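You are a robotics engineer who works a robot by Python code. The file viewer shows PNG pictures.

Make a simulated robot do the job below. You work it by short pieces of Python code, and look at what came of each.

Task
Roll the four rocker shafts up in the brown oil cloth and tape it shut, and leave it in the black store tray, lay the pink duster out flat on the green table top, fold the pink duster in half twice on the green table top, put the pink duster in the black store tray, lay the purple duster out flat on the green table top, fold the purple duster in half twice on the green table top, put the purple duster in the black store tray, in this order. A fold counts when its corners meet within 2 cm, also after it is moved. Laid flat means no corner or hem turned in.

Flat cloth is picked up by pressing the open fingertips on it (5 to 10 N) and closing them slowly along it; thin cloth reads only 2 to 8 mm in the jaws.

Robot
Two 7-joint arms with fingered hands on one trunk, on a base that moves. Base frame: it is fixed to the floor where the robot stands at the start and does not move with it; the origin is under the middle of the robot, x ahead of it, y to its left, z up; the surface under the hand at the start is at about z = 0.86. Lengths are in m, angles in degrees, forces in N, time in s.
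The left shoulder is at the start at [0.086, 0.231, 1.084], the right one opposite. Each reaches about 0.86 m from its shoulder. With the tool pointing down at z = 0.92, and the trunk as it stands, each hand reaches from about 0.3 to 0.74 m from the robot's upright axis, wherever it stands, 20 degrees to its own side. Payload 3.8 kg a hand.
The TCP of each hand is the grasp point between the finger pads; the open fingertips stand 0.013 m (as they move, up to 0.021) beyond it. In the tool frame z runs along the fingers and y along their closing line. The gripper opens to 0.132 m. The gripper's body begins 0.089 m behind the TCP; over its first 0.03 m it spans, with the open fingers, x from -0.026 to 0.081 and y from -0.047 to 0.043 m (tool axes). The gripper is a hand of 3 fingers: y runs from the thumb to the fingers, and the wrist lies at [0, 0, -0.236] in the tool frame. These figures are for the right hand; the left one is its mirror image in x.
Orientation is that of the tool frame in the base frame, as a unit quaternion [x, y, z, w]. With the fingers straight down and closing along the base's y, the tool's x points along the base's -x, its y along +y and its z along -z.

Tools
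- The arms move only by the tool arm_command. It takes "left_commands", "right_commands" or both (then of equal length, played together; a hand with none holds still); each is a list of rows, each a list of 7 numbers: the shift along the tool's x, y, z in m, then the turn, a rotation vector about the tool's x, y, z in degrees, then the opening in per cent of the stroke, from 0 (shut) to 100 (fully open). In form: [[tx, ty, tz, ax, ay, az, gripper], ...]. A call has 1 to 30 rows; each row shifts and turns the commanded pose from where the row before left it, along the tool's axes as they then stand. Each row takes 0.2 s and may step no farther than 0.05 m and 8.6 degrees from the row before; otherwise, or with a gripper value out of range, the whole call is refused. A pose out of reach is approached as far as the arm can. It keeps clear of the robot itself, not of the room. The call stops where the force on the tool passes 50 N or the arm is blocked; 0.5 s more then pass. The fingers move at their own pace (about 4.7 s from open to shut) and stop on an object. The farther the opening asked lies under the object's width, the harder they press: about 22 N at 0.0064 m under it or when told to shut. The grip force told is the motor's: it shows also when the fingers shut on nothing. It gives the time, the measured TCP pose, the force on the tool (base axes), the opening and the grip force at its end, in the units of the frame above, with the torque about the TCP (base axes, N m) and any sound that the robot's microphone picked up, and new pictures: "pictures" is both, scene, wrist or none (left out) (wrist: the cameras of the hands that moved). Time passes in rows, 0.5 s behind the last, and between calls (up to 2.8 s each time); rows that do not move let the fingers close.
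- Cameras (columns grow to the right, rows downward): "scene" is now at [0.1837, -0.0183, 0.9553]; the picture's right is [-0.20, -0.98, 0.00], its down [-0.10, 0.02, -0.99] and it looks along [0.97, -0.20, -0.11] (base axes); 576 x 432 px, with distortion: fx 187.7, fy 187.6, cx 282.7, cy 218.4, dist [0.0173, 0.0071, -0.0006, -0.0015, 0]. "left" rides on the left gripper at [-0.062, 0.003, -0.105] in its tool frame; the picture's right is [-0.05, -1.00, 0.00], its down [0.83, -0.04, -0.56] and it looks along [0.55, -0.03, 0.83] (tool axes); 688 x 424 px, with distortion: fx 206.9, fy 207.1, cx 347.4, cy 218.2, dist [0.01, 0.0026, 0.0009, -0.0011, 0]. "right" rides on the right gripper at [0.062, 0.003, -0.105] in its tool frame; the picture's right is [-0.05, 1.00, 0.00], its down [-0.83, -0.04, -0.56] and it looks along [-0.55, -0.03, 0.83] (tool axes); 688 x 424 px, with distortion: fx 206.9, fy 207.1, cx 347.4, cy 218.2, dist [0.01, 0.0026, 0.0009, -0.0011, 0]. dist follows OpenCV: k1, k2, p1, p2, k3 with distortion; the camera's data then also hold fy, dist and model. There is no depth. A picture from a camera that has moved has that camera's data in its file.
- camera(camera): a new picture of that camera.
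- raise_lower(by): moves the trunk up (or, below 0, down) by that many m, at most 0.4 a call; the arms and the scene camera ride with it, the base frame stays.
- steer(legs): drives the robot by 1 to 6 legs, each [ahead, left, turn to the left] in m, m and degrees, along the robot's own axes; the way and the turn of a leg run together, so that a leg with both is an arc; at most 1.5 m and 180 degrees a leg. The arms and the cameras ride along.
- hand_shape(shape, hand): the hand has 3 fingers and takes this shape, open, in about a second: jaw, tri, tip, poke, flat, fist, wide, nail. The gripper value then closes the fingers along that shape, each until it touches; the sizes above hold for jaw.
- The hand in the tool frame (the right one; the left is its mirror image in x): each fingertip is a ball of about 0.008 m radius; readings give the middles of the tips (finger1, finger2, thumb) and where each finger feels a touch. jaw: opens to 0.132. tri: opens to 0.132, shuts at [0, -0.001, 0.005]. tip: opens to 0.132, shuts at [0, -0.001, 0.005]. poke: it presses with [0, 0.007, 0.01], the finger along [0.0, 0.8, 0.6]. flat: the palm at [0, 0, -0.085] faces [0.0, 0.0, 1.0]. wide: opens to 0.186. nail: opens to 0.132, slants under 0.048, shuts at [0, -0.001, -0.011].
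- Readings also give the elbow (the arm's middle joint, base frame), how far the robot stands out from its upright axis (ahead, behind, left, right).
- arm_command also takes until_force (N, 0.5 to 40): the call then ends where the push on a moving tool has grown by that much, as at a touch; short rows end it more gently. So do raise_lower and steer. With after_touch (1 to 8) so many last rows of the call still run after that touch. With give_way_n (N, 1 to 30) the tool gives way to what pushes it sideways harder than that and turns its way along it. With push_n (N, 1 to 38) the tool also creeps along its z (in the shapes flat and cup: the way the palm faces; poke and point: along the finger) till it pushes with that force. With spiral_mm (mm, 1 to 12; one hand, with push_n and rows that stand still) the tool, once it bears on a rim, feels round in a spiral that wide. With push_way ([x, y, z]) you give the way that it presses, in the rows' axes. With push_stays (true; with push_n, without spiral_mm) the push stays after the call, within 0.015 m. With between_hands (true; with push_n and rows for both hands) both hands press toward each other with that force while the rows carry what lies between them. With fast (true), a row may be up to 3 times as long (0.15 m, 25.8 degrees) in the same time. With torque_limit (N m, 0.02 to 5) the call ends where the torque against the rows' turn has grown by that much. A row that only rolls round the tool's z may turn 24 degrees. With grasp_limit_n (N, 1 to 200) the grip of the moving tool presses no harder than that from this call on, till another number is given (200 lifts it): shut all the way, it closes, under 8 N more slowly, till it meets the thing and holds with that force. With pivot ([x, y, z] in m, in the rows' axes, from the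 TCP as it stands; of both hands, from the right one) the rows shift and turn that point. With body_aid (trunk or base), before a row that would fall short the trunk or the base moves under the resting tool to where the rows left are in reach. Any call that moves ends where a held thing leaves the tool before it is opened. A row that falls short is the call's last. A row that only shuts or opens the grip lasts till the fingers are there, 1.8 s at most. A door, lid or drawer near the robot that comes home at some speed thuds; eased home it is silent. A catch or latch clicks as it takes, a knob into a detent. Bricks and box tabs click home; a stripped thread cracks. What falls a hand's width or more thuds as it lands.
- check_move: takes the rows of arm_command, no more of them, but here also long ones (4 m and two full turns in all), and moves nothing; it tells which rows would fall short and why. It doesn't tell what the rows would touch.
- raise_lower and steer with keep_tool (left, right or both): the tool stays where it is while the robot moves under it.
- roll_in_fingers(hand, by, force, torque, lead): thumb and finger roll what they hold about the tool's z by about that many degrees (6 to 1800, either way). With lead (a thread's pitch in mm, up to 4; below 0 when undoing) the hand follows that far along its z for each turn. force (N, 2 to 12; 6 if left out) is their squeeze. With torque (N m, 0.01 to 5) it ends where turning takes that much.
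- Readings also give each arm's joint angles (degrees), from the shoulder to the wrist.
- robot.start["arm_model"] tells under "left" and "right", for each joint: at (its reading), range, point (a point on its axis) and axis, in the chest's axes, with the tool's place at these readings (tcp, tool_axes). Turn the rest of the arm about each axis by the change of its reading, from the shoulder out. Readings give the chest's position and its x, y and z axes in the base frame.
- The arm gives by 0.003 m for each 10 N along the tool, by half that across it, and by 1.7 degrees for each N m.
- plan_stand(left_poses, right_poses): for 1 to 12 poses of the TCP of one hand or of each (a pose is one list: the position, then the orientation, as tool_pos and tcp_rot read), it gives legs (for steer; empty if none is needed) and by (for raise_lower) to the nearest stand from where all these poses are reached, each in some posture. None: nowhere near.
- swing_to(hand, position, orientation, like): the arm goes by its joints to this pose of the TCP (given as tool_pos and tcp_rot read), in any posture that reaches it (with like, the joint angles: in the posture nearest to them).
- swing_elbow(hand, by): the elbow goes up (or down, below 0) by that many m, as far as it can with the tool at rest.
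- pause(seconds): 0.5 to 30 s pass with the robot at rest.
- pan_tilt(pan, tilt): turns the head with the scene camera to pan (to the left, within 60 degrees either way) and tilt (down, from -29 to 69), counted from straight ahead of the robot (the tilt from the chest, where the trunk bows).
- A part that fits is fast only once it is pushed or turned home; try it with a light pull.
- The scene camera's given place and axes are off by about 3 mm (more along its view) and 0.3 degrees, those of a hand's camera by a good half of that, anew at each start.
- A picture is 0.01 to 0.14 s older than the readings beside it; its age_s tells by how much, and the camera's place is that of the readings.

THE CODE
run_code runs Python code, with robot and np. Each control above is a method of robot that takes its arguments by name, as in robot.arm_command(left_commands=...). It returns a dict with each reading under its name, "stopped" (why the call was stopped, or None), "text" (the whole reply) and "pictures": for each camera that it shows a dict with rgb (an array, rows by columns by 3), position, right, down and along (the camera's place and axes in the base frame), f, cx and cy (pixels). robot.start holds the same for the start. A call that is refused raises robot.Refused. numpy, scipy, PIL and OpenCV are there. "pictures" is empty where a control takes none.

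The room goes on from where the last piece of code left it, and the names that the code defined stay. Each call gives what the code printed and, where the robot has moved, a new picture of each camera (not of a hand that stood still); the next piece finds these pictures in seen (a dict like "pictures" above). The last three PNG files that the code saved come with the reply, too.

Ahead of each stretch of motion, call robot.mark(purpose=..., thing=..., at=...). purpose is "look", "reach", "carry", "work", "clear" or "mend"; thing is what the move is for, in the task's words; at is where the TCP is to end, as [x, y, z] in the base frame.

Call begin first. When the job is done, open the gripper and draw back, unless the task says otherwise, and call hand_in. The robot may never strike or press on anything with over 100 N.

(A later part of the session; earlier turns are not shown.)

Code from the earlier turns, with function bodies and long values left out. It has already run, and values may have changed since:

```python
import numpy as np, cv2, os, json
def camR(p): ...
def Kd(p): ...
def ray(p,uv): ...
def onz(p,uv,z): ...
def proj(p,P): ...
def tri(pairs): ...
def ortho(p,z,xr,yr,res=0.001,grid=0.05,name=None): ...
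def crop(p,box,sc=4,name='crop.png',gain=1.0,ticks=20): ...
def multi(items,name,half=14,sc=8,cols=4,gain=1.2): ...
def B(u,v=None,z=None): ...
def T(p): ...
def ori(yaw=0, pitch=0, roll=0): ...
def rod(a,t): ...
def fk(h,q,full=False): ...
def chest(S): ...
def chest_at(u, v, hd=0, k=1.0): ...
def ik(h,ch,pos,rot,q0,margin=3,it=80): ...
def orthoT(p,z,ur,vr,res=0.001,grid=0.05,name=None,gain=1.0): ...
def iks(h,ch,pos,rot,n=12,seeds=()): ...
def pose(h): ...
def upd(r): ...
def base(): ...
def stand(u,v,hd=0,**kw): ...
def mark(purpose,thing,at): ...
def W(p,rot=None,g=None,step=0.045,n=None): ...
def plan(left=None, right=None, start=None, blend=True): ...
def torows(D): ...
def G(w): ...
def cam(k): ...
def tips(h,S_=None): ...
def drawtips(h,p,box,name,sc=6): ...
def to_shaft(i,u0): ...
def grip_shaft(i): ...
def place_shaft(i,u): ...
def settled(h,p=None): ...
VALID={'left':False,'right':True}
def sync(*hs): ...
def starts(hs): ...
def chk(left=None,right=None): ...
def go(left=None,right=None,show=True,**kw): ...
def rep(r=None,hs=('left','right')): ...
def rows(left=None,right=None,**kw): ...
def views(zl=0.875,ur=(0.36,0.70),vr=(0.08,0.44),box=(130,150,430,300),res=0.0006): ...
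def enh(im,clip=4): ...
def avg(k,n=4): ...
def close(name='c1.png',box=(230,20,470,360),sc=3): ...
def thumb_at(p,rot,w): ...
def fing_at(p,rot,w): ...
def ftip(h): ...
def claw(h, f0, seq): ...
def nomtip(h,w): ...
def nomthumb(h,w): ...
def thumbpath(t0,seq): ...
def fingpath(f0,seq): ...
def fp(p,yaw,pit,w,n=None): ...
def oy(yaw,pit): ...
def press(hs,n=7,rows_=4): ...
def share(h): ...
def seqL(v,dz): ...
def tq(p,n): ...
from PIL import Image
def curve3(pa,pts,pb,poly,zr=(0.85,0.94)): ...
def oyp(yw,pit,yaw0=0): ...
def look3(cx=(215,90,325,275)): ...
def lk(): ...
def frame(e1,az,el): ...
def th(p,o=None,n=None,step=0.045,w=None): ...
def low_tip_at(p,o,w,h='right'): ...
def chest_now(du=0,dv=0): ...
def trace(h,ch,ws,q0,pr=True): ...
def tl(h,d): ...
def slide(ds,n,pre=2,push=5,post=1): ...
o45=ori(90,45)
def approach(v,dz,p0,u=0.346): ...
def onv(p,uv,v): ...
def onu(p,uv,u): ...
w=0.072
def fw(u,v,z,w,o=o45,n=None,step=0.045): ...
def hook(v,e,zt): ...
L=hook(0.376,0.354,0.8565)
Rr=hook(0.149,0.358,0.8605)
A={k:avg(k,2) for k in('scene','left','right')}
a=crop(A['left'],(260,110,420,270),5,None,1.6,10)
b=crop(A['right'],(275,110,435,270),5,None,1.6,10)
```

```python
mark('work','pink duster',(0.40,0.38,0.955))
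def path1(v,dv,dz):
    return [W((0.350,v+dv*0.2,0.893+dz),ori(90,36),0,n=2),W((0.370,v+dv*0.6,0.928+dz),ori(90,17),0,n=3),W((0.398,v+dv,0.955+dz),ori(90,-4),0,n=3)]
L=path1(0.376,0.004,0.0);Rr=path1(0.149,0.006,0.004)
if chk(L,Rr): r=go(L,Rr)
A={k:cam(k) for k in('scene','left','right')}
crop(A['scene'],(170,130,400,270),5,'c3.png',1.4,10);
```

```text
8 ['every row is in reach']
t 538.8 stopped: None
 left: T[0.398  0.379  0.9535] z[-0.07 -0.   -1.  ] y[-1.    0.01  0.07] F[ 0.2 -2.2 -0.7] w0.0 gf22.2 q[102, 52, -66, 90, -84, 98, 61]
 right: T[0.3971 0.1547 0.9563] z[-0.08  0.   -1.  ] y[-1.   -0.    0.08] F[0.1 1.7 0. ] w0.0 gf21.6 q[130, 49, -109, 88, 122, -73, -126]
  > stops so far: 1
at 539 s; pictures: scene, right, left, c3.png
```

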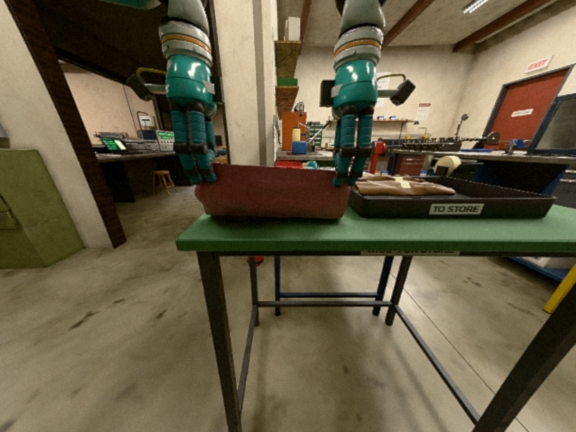

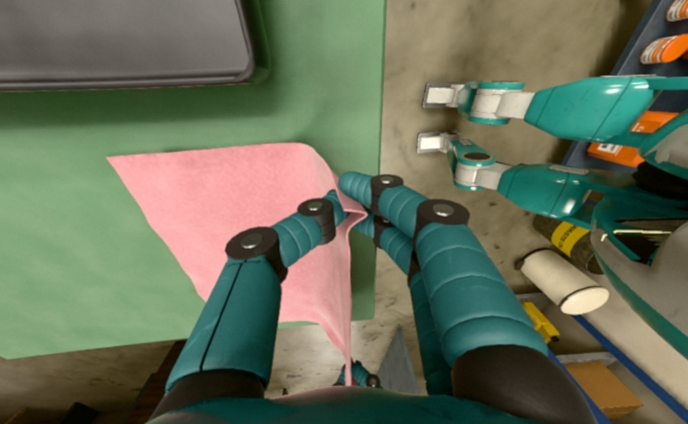

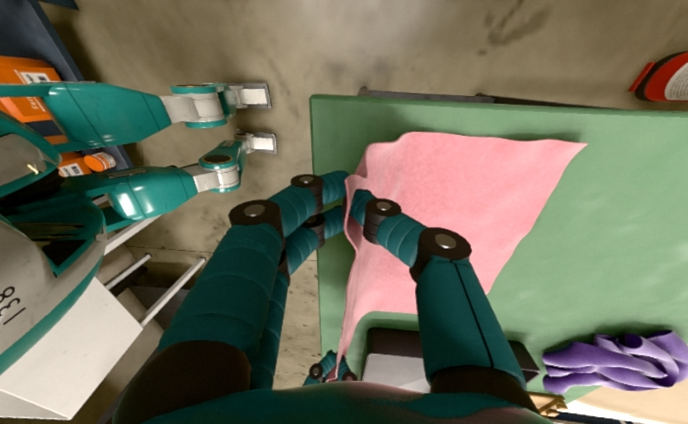

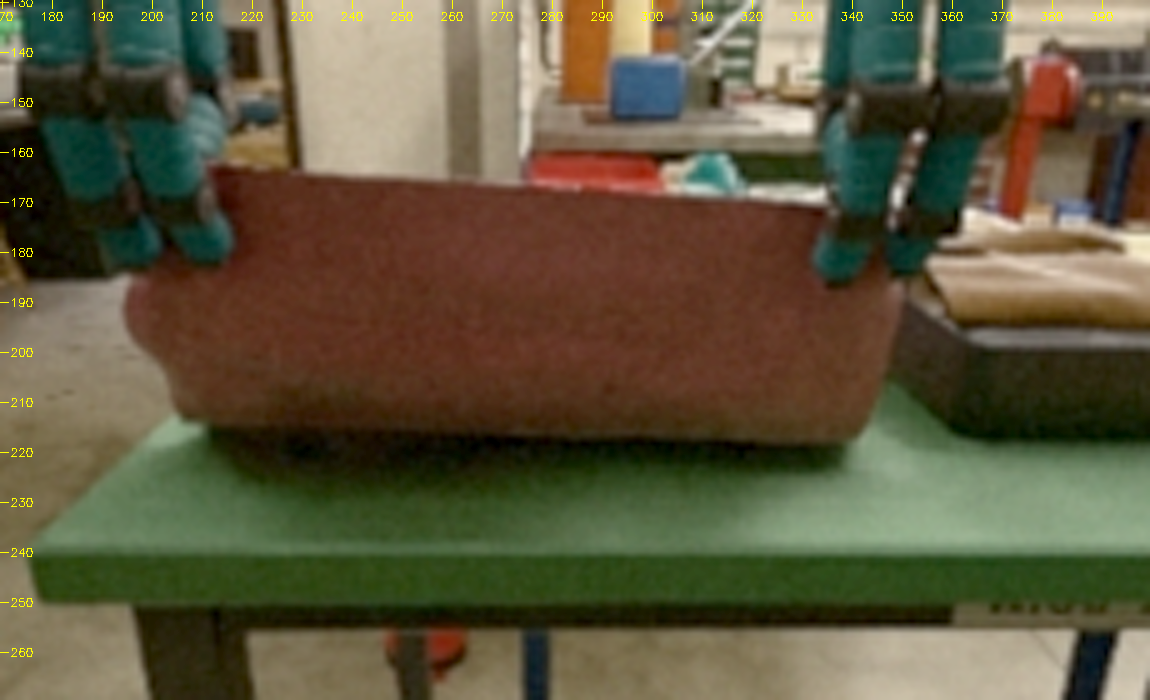

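```python
print('B',T(onz(A['left'],(587,143),0.862)).round(4),'C',T(onz(A['right'],(106,157),0.863)).round(4))
mark('work','pink duster',(0.515,0.385,0.955))
r=stand(0.002,0.264);VALID['left']=VALID['right']=False;rep(r)
A=views(0.860,(0.40,0.70),(0.08,0.46),(140,110,440,300))
```

```text
B [0.5936 0.4042 0.862 ] C [0.6009 0.1387 0.863 ]
base (array([0.0035, 0.2635]), np.float64(0.0))
t 540.7 stopped: None
 left: T[0.5158 0.3874 0.9534] z[-0.07 -0.   -1.  ] y[-1.   -0.    0.07] F[ 0.1 -2.7  0.1] w0.0 gf21.5 q[102, 52, -67, 90, -84, 97, 62]
 right: T[0.5157 0.1625 0.9566] z[-0.07  0.   -1.  ] y[-1.   -0.    0.07] F[0.1 1.8 0.2] w0.0 gf21.8 q[130, 49, -109, 88, 121, -73, -126]
  > stops so far: 1
at 541 s; pictures: scene, right, left, o.png, c3.png
```

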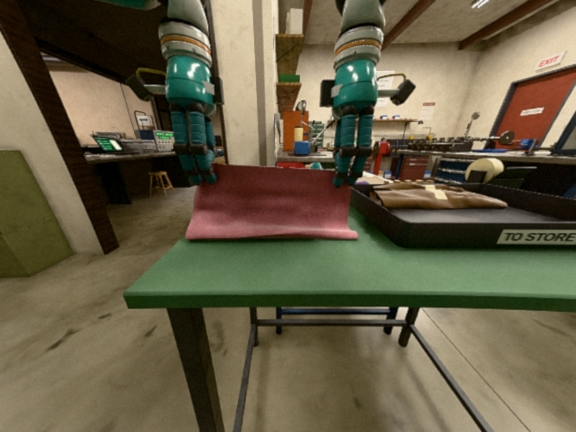

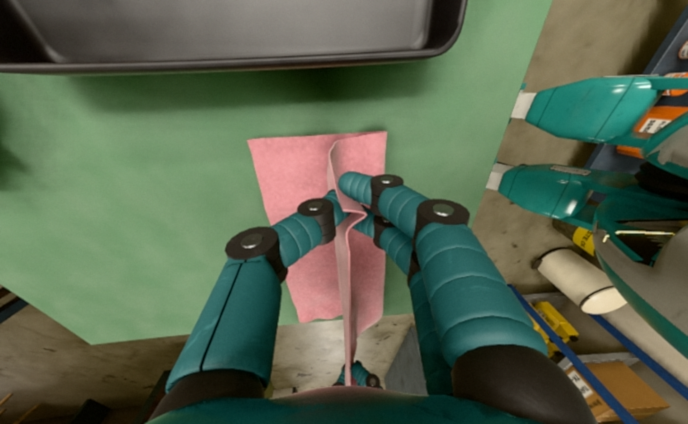

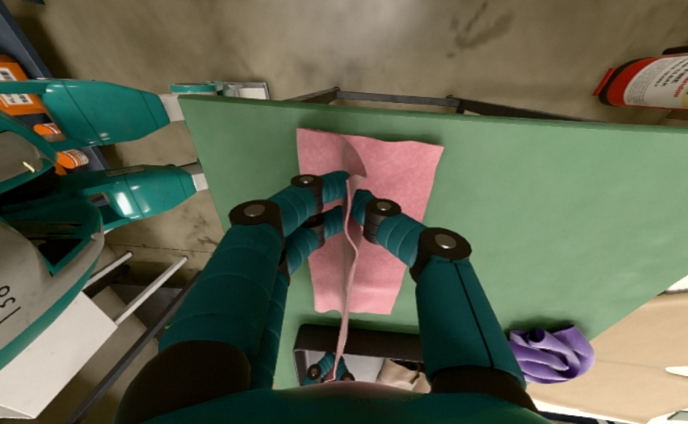

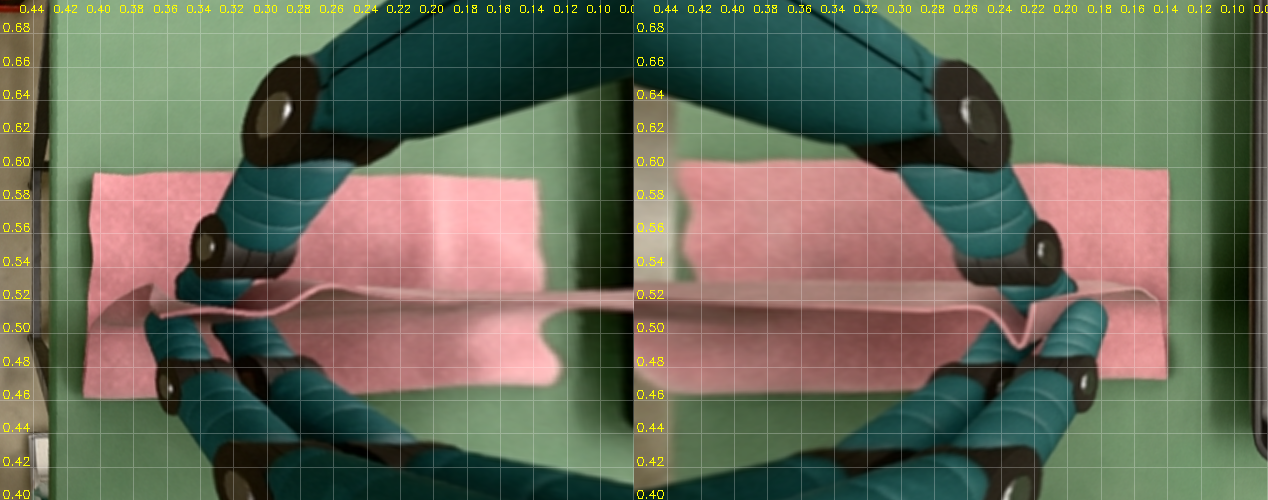

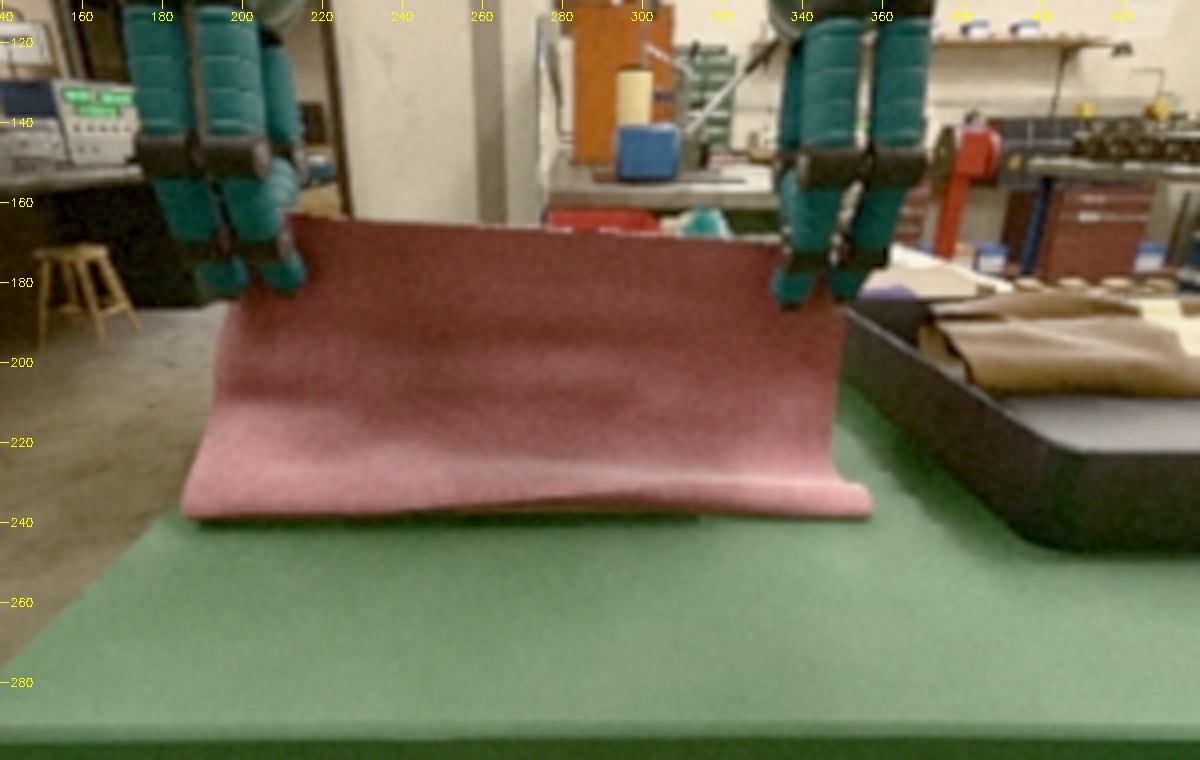

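```python
sync()
o=ori(90,-4)
mark('work','pink duster',(0.452,0.162,0.972))
L=[W((0.495,0.385,0.972),o,0,n=2),W((0.468,0.384,0.966),o,0,n=2)]
Rr=[W((0.485,0.163,0.990),o,0,n=2),W((0.450,0.162,0.976),o,0,n=2)]
if chk(L,Rr): r=go(L,Rr)
A=views(0.860,(0.40,0.70),(0.08,0.46),(140,110,440,300))
```

```text
4 ['every row is in reach']
t 541.9 stopped: None
 left: T[0.4682 0.3842 0.9654] z[-0.07 -0.   -1.  ] y[-1.   -0.01  0.07] F[-0.1 -1.8  0.1] w0.0 gf22.2 q[102, 56, -65, 102, -81, 98, 70]
 right: T[0.4505 0.1614 0.9764] z[-0.07 -0.   -1.  ] y[-1.   -0.    0.07] F[0.5 1.1 0.2] w0.0 gf21.7 q[136, 56, -109, 104, 121, -71, -116]
  > stops so far: 1
at 542 s; pictures: scene, right, left, o.png, c3.png
```

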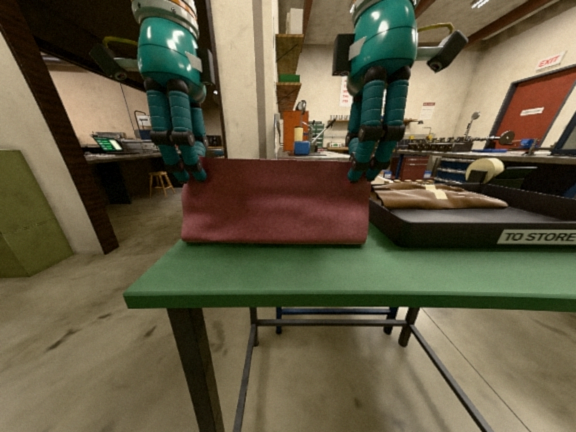

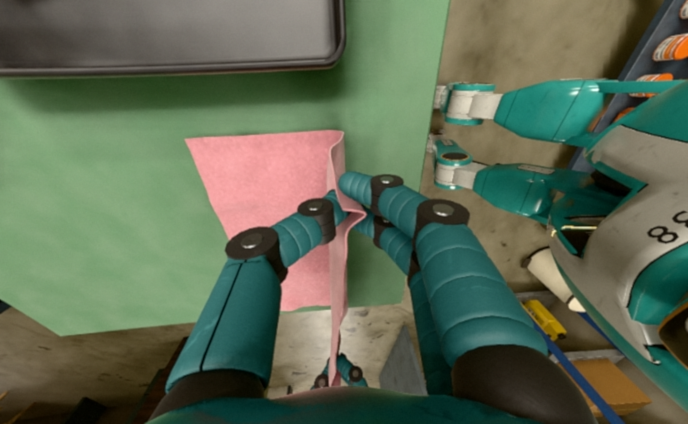

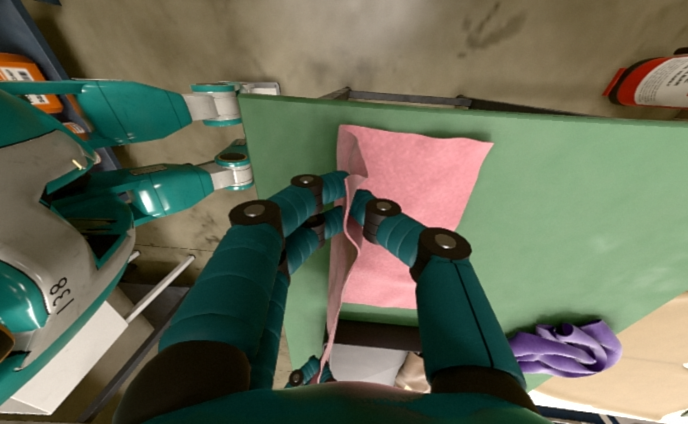

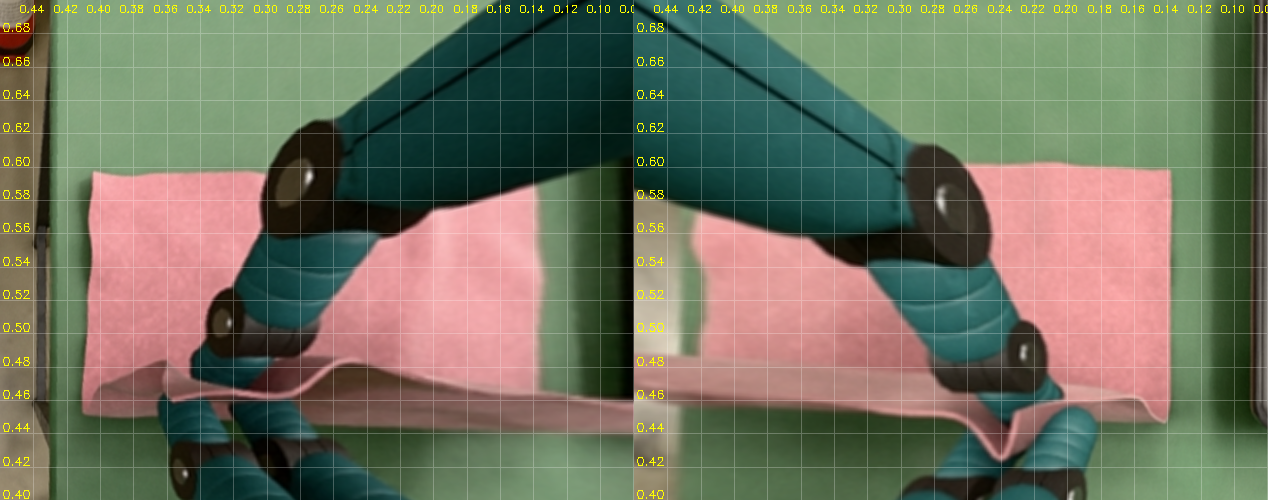

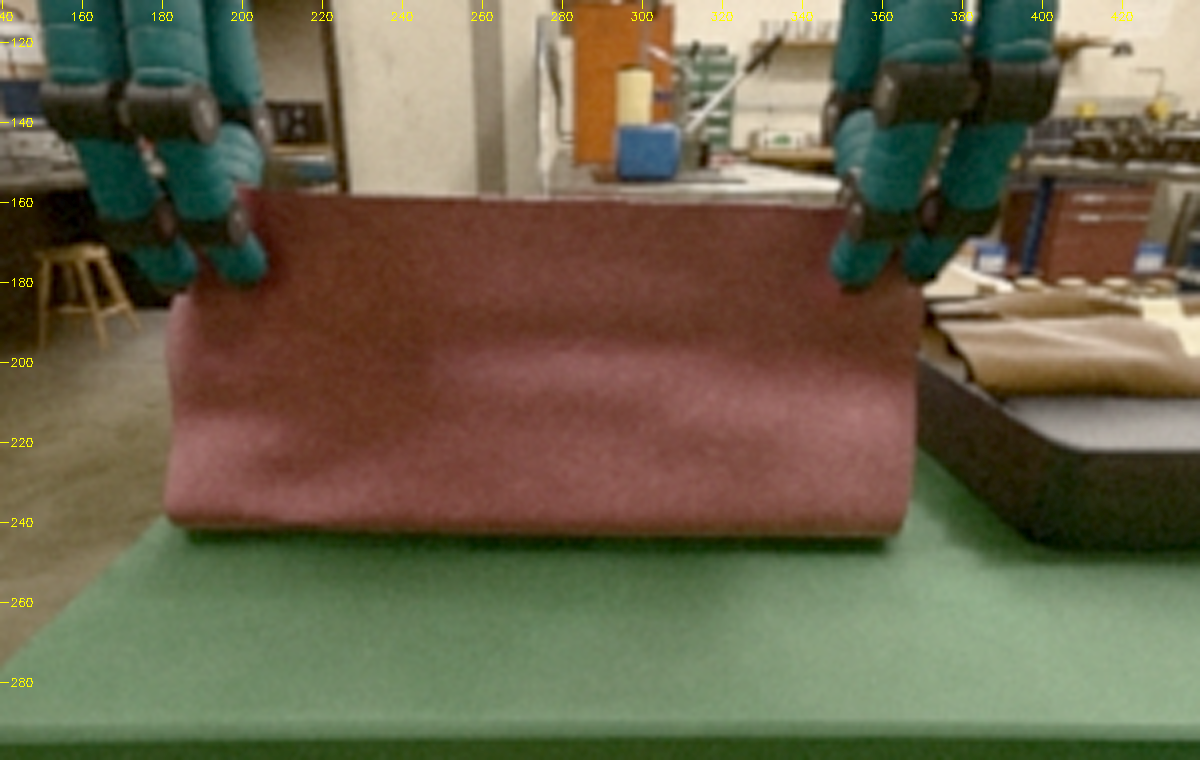

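```python
mark('work','pink duster',(0.545,0.16,0.905))
L=[W((0.502,0.384,0.948),ori(90,-9),0,n=2),W((0.548,0.384,0.902),ori(90,-18),0,n=4)]
Rr=[W((0.494,0.161,0.951),ori(90,-9),0,n=2),W((0.543,0.160,0.906),ori(90,-18),0,n=4)]
if chk(L,Rr): r=go(L,Rr)
A=views(0.860,(0.40,0.70),(0.08,0.46),(140,140,440,280))
```

```text
6 ['every row is in reach']
t 543.9 stopped: None
 left: T[0.5488 0.3845 0.9014] z[-0.31 -0.   -0.95] y[-0.95 -0.    0.31] F[-0.2 -2.3  0.2] w0.0 gf21.6 q[101, 39, -70, 61, -80, 103, 45]
 right: T[0.5436 0.1613 0.9062] z[-0.31 -0.   -0.95] y[-0.95 -0.    0.31] F[0.  1.5 0.3] w0.0 gf22.3 q[120, 37, -107, 61, 129, -87, -141]
  > stops so far: 1
at 544 s; pictures: scene, right, left, o.png, c3.png
```

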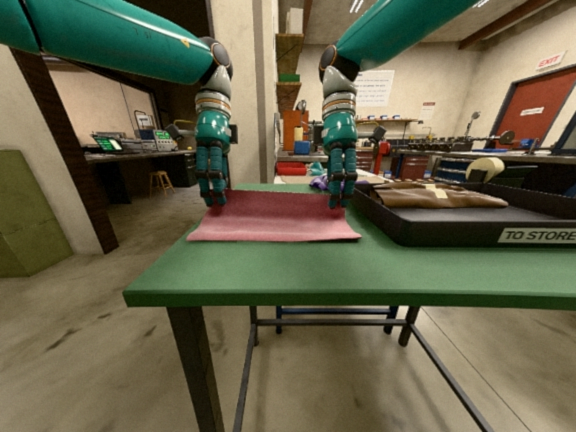

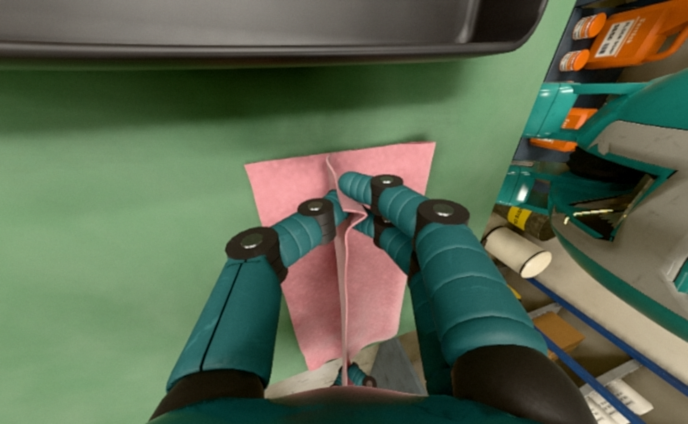

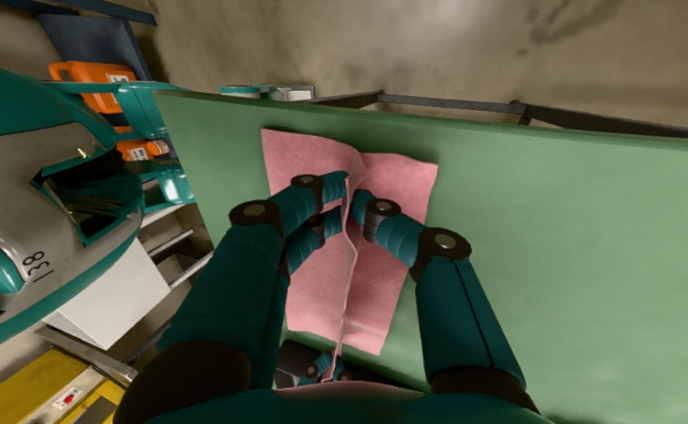

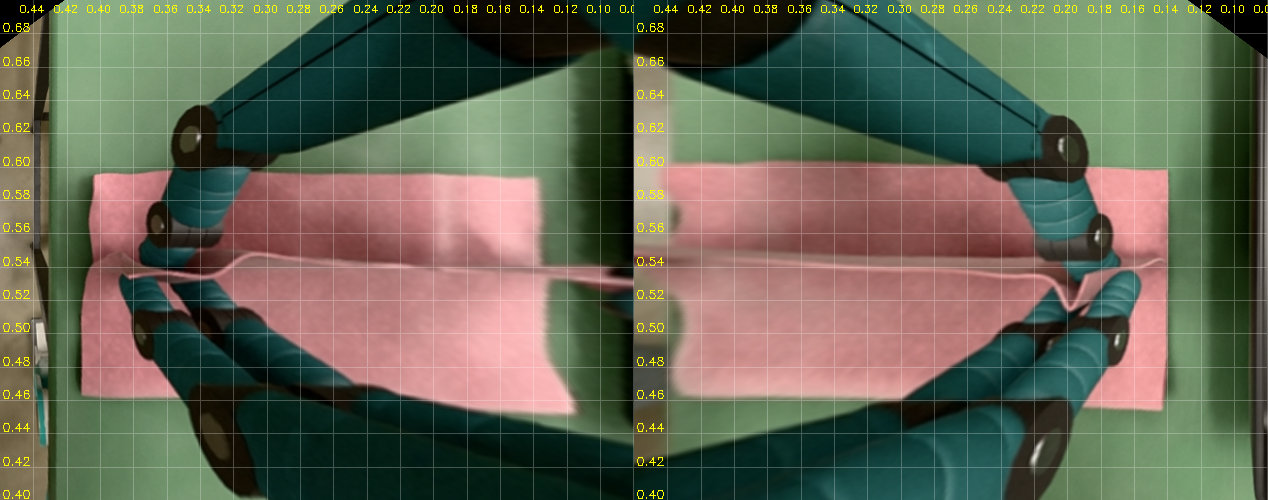

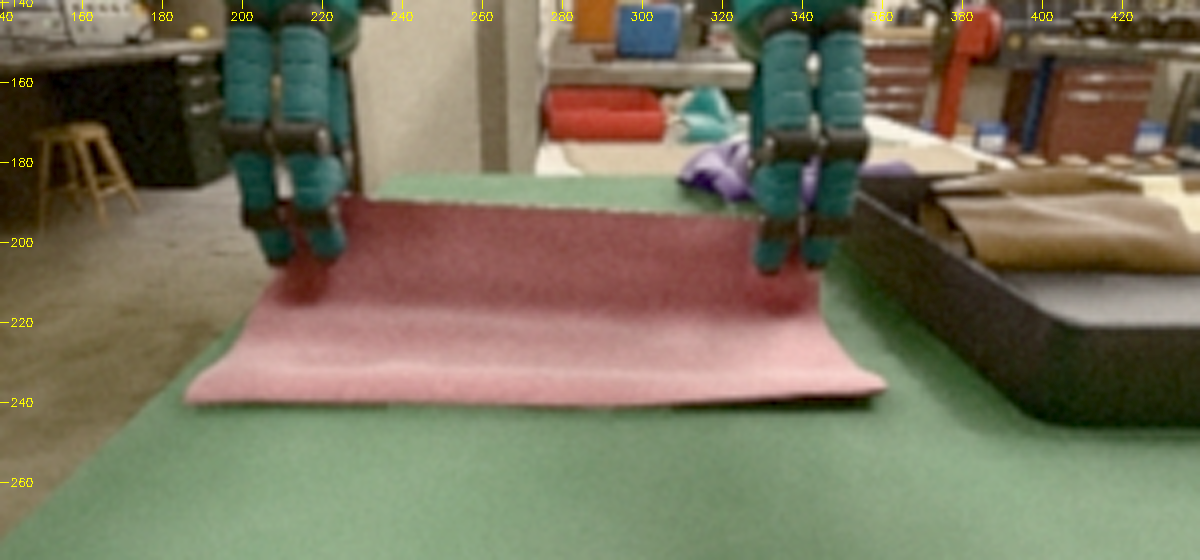

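```python
mark('work','pink duster',(0.580,0.16,0.883))
L=[W((0.570,0.3845,0.8785),ori(90,-19),0,n=4)]
Rr=[W((0.580,0.160,0.883),ori(90,-19),0,n=4)]
if chk(L,Rr): r=go(L,Rr)
A=views(0.860,(0.40,0.70),(0.08,0.46),(140,140,440,280))
a=crop(A['left'],(250,100,450,280),4,None,1.6,10);b=crop(A['right'],(250,100,450,280),4,None,1.6,10)
Image.fromarray(np.hstack([a,b])).save('c1.png')
```

```text
4 ['every row is in reach']
t 545.2 stopped: None
 left: T[0.5708 0.3844 0.8778] z[-0.33 -0.   -0.95] y[-0.95 -0.    0.33] F[ 0.4 -2.5 -0.1] w0.0 gf22.0 q[101, 33, -72, 47, -82, 103, 37]
 right: T[0.5812 0.1605 0.8829] z[-0.33  0.   -0.95] y[-0.95 -0.    0.33] F[0.1 1.6 0.2] w0.0 gf22.1 q[114, 27, -107, 37, 129, -93, -152]
  > stops so far: 1
at 545 s; pictures: scene, right, left, o.png, c3.png, c1.png
```

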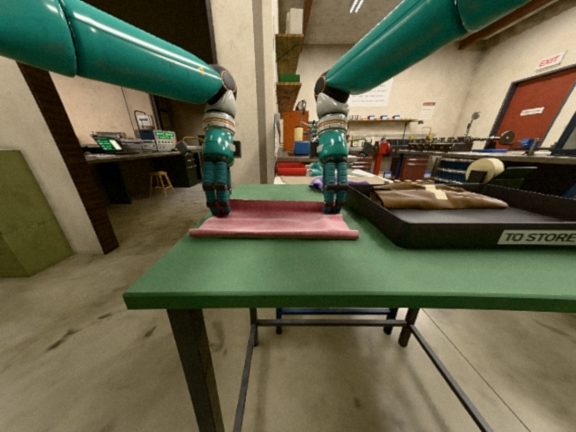

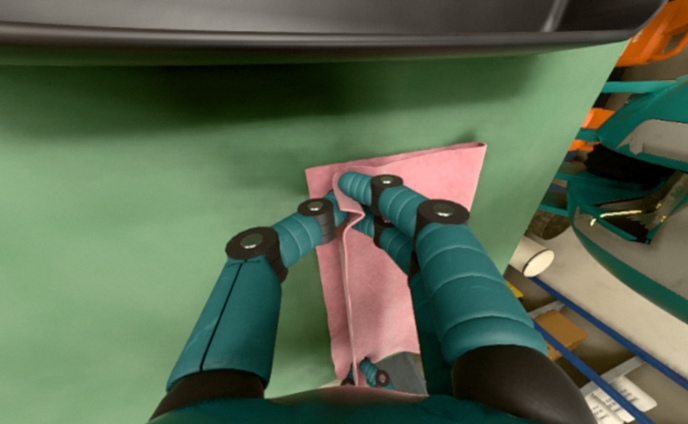

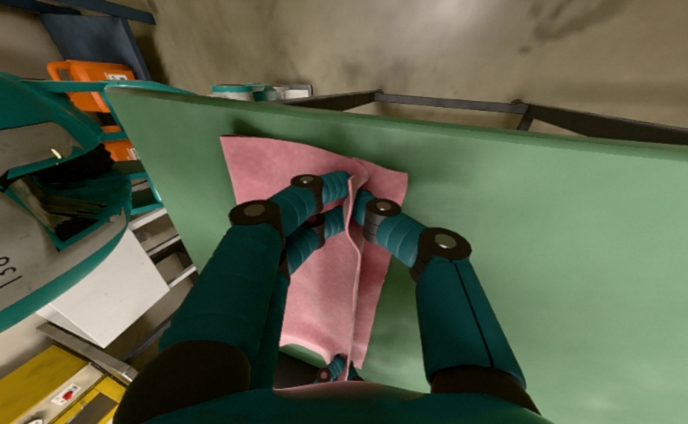

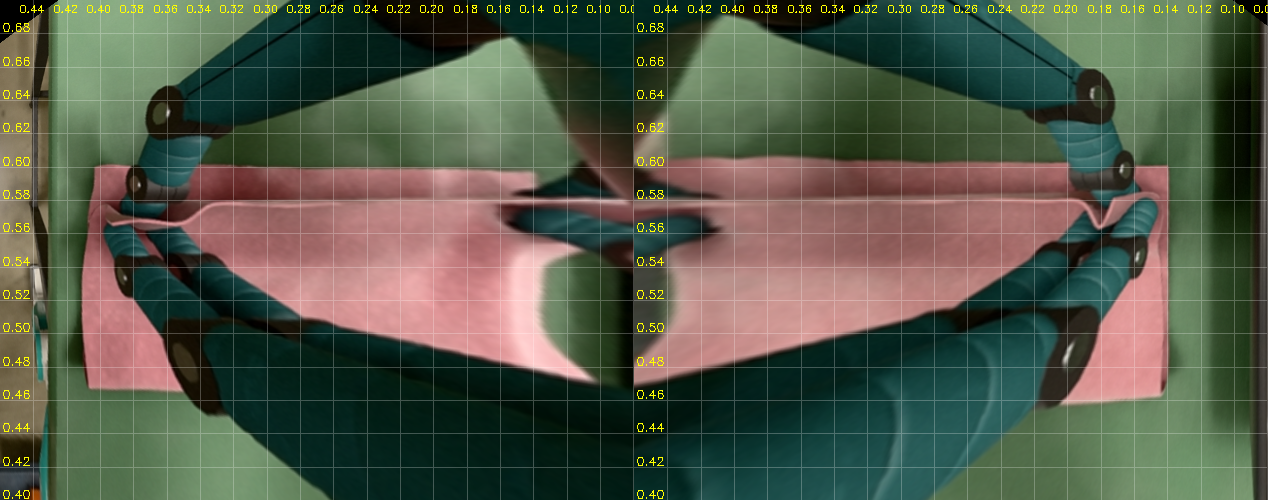

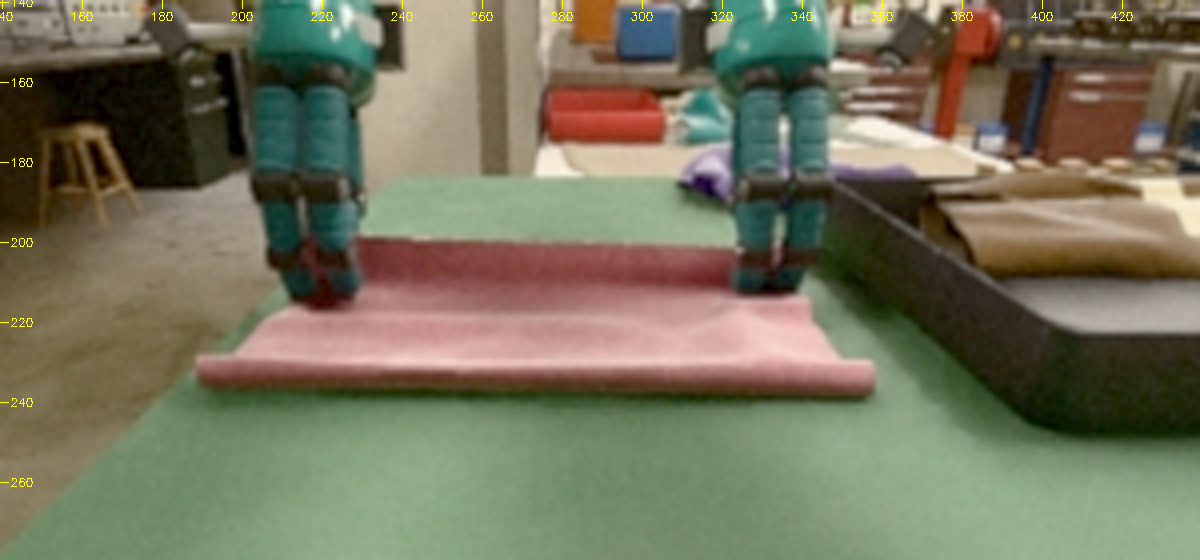

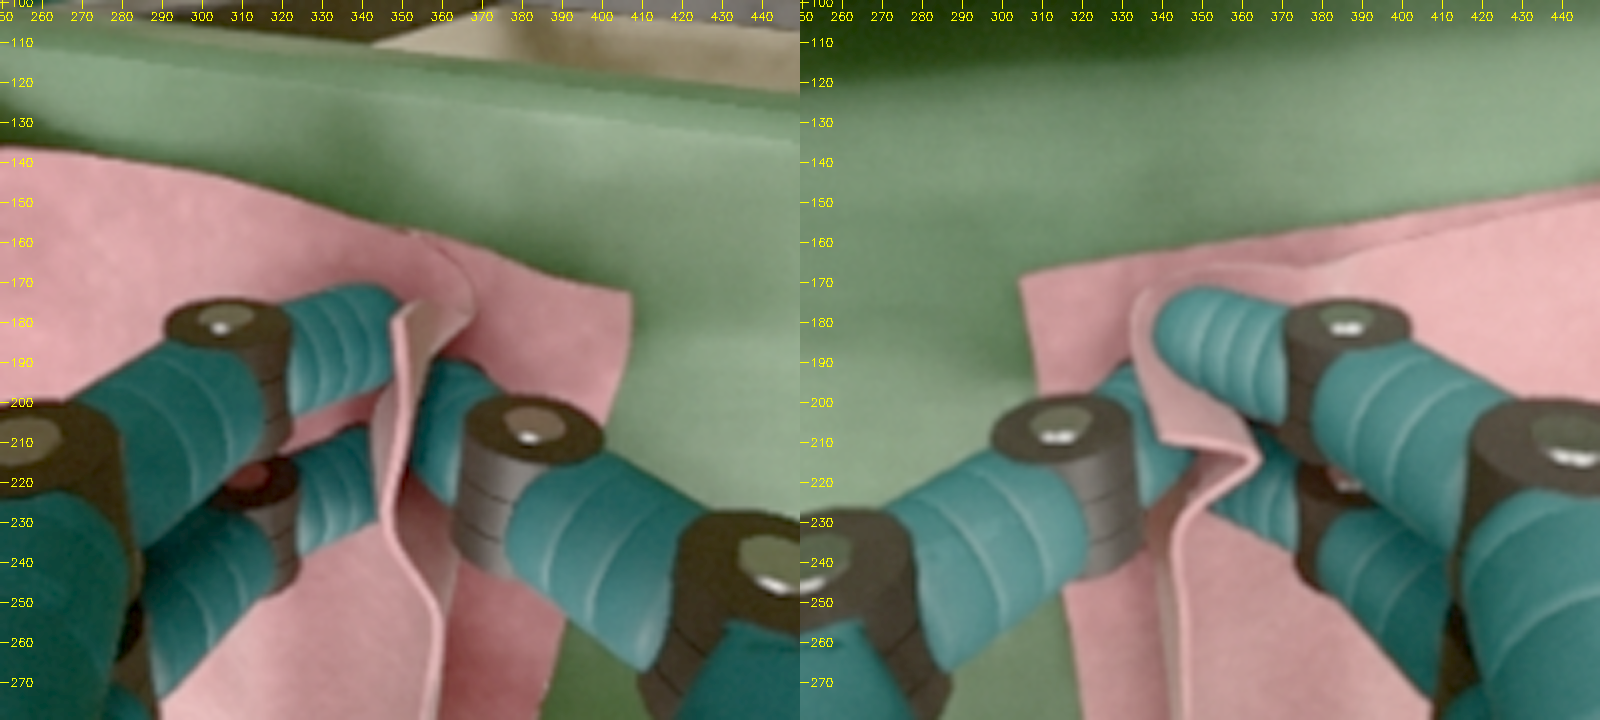

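```python
mark('clear','pink duster',(0.60,0.16,0.885))
fL=ftip('left')[0];fR=ftip('right')[0];print(fL,fR)
def rel(f,dz=0.0):
    return [fw(f[0]-0.002,f[1],f[2]+0.001,0.016,ori(90,-12),n=3),fw(f[0]-0.002,f[1],f[2]+0.001,0.046,ori(90,-4),n=5),W(None,None,None,n=1)]
L=rel(fL);Rr=rel(fR)
if chk(L,Rr): r=go(L,Rr)
A=views(0.862,(0.40,0.70),(0.08,0.46),(140,140,440,280))
a=crop(A['left'],(250,100,450,280),4,None,1.6,10);b=crop(A['right'],(250,100,450,280),4,None,1.6,10)
Image.fromarray(np.hstack([a,b])).save('c1.png')
```

```text
[0.5639449  0.38452017 0.87382064] [0.57579904 0.16090805 0.87808094]
9 ['every row is in reach']
t 547.4 stopped: None
 left: T[0.5943 0.3845 0.8773] z[-0.07 -0.   -1.  ] y[-1.   -0.    0.07] F[-0.3 -0.5 -0.1] w0.0466 gf0.1 q[100, 40, -72, 65, -90, 91, 46]
 right: T[0.6053 0.1612 0.8817] z[-0.07  0.   -1.  ] y[-1.   -0.    0.07] F[ 0.1 -0.5  0.4] w0.0466 gf0.1 q[119, 36, -110, 58, 122, -74, -142]
  > stops so far: 1
at 547 s; pictures: scene, right, left, o.png, c3.png, c1.png
```

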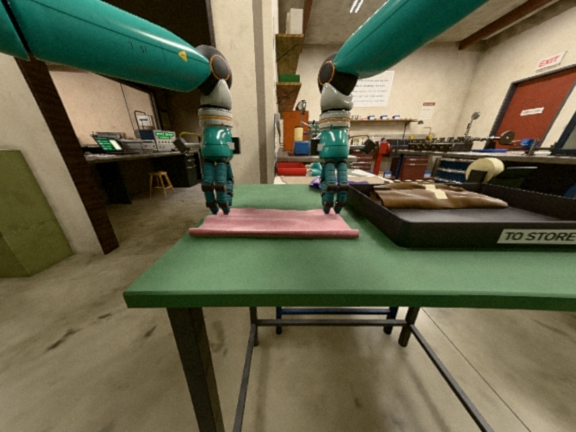

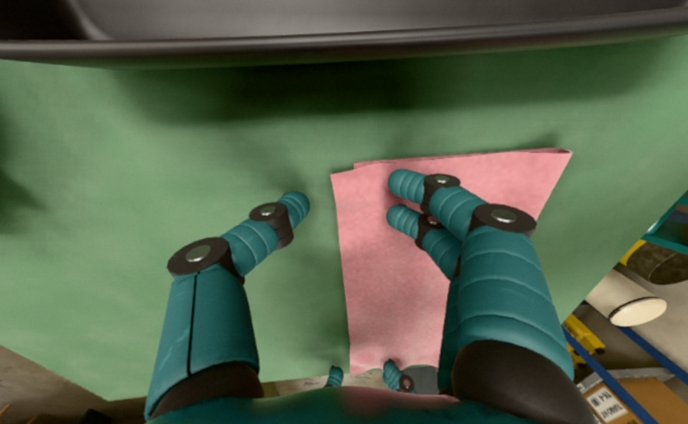

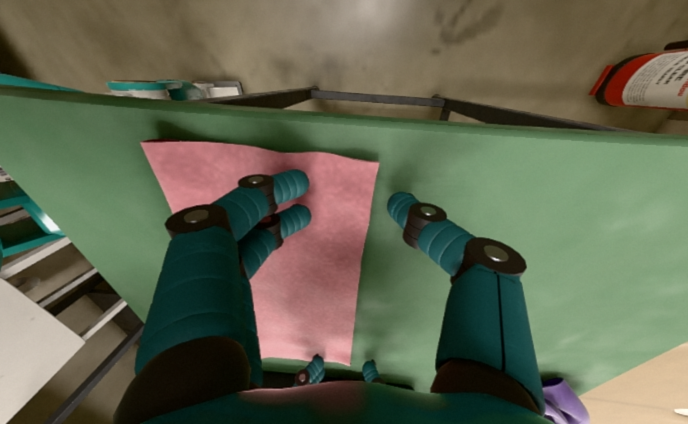

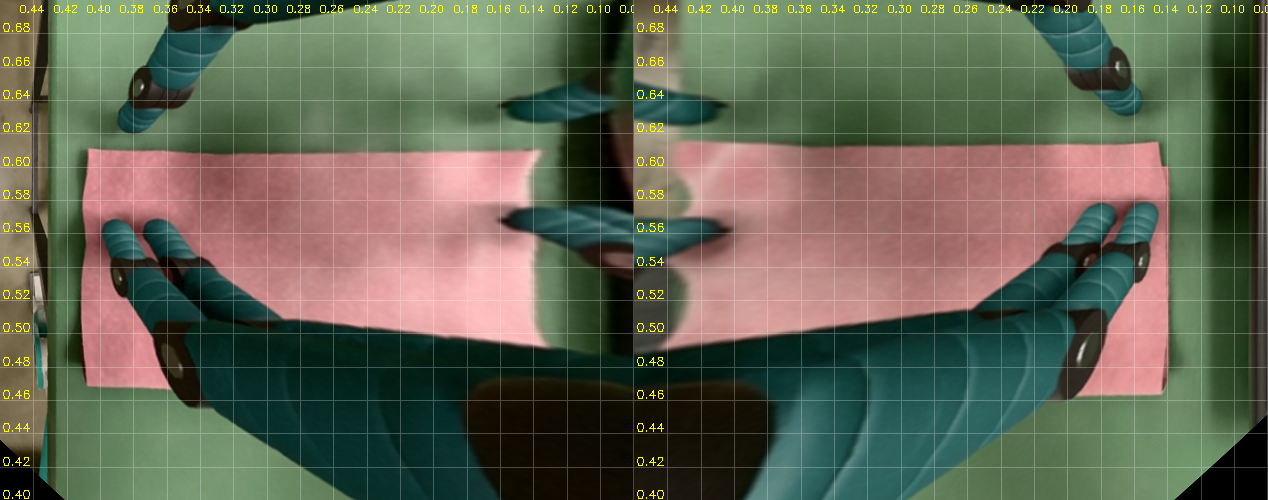

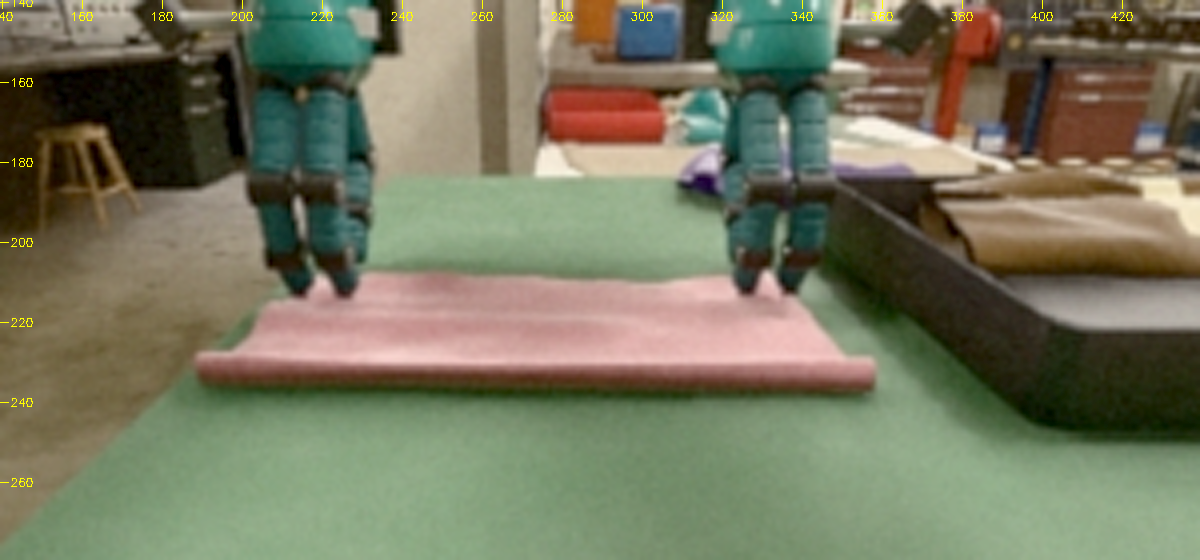

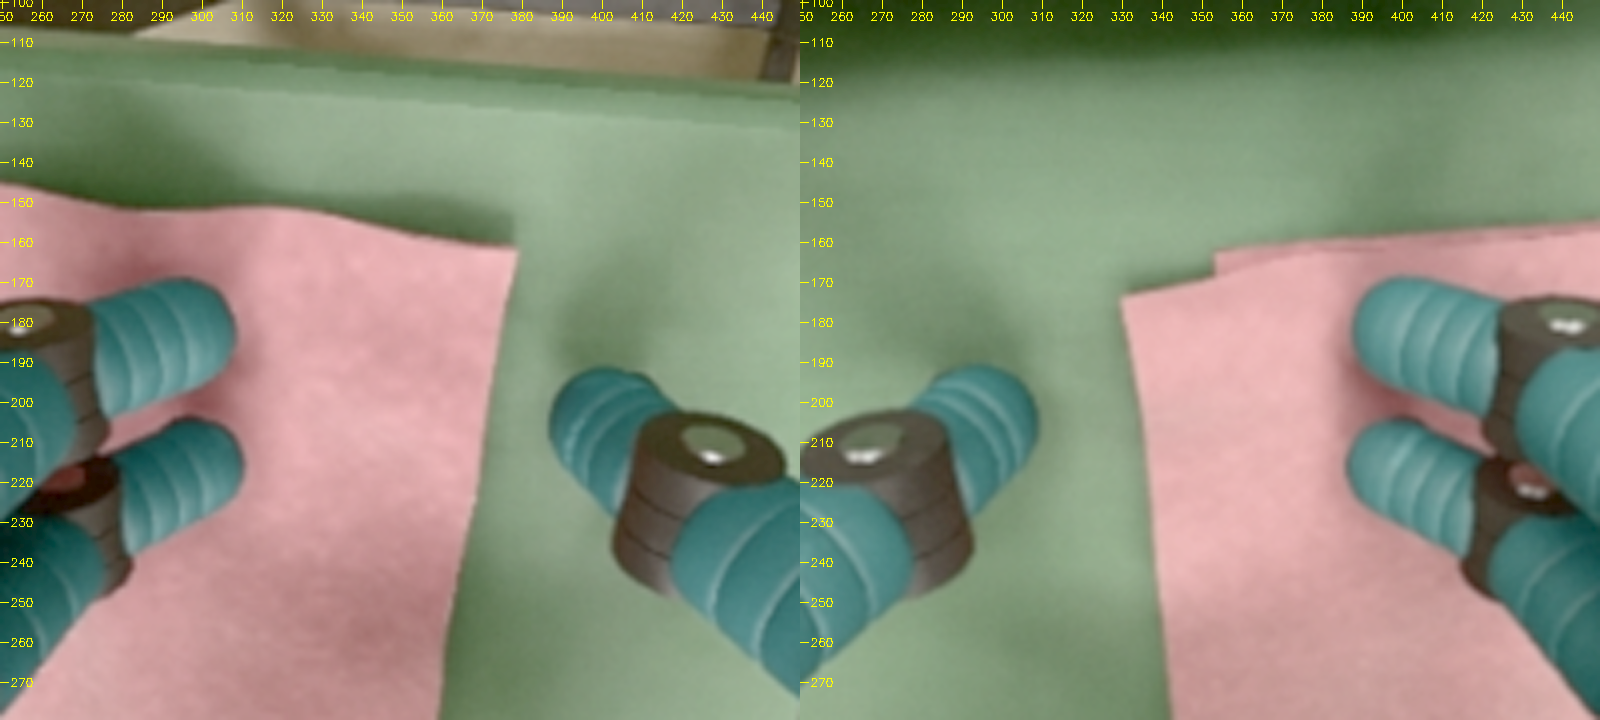

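```python
mark('work','pink duster',(0.595,0.159,0.880))
o=ori(90,2)
r=go([fw(0.562,0.3845,0.8715,0.046,o,n=2)],[fw(0.574,0.161,0.876,0.046,o,n=2)])
r=slide({'left':(-0.007,0.0),'right':(-0.011,-0.003)},4,pre=3,push=1.5)
print(T(tips('left')).round(4),T(tips('right')).round(4))
A=views(0.862,(0.40,0.70),(0.08,0.46),(140,140,440,280))
a=crop(A['left'],(250,100,450,280),4,None,1.6,10);b=crop(A['right'],(250,100,450,280),4,None,1.6,10)
Image.fromarray(np.hstack([a,b])).save('c1.png')
```

```text
t 548.1 stopped: None
 left: T[0.594  0.3845 0.8773] z[ 0.03  0.   -1.  ] y[-1.   -0.   -0.03] F[ 0.  -0.6 -0.1] w0.0466 gf0.1 q[99, 44, -72, 74, -94, 87, 52]
 right: T[0.6048 0.1611 0.8816] z[ 0.03 -0.   -1.  ] y[-1.   -0.   -0.03] F[ 0.1 -0.3  0.2] w0.0466 gf0.0 q[121, 39, -111, 68, 117, -66, -135]
  > stops so far: 1
t 550.1 stopped: None
 left: T[0.5868 0.3845 0.8726] z[ 0.03 -0.   -1.  ] y[-1.   -0.   -0.03] F[ 0.5 -0.7  0.9] w0.0466 gf0.1 q[98, 45, -72, 76, -94, 86, 53]
 right: T[0.5949 0.1583 0.8784] z[ 0.03 -0.   -1.  ] y[-1.    0.   -0.03] F[ 0.4 -0.2  1.5] w0.0466 gf0.1 q[122, 41, -112, 72, 116, -65, -133]
  > stops so far: 1
[[0.5558 0.3965 0.8662]
 [0.5554 0.3732 0.8663]
 [0.619  0.3851 0.8699]] [[0.566  0.1467 0.8718]
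 [0.564  0.1702 0.8718]
 [0.6272 0.1577 0.8746]]
at 550 s; pictures: scene, right, left, o.png, c3.png, c1.png
```

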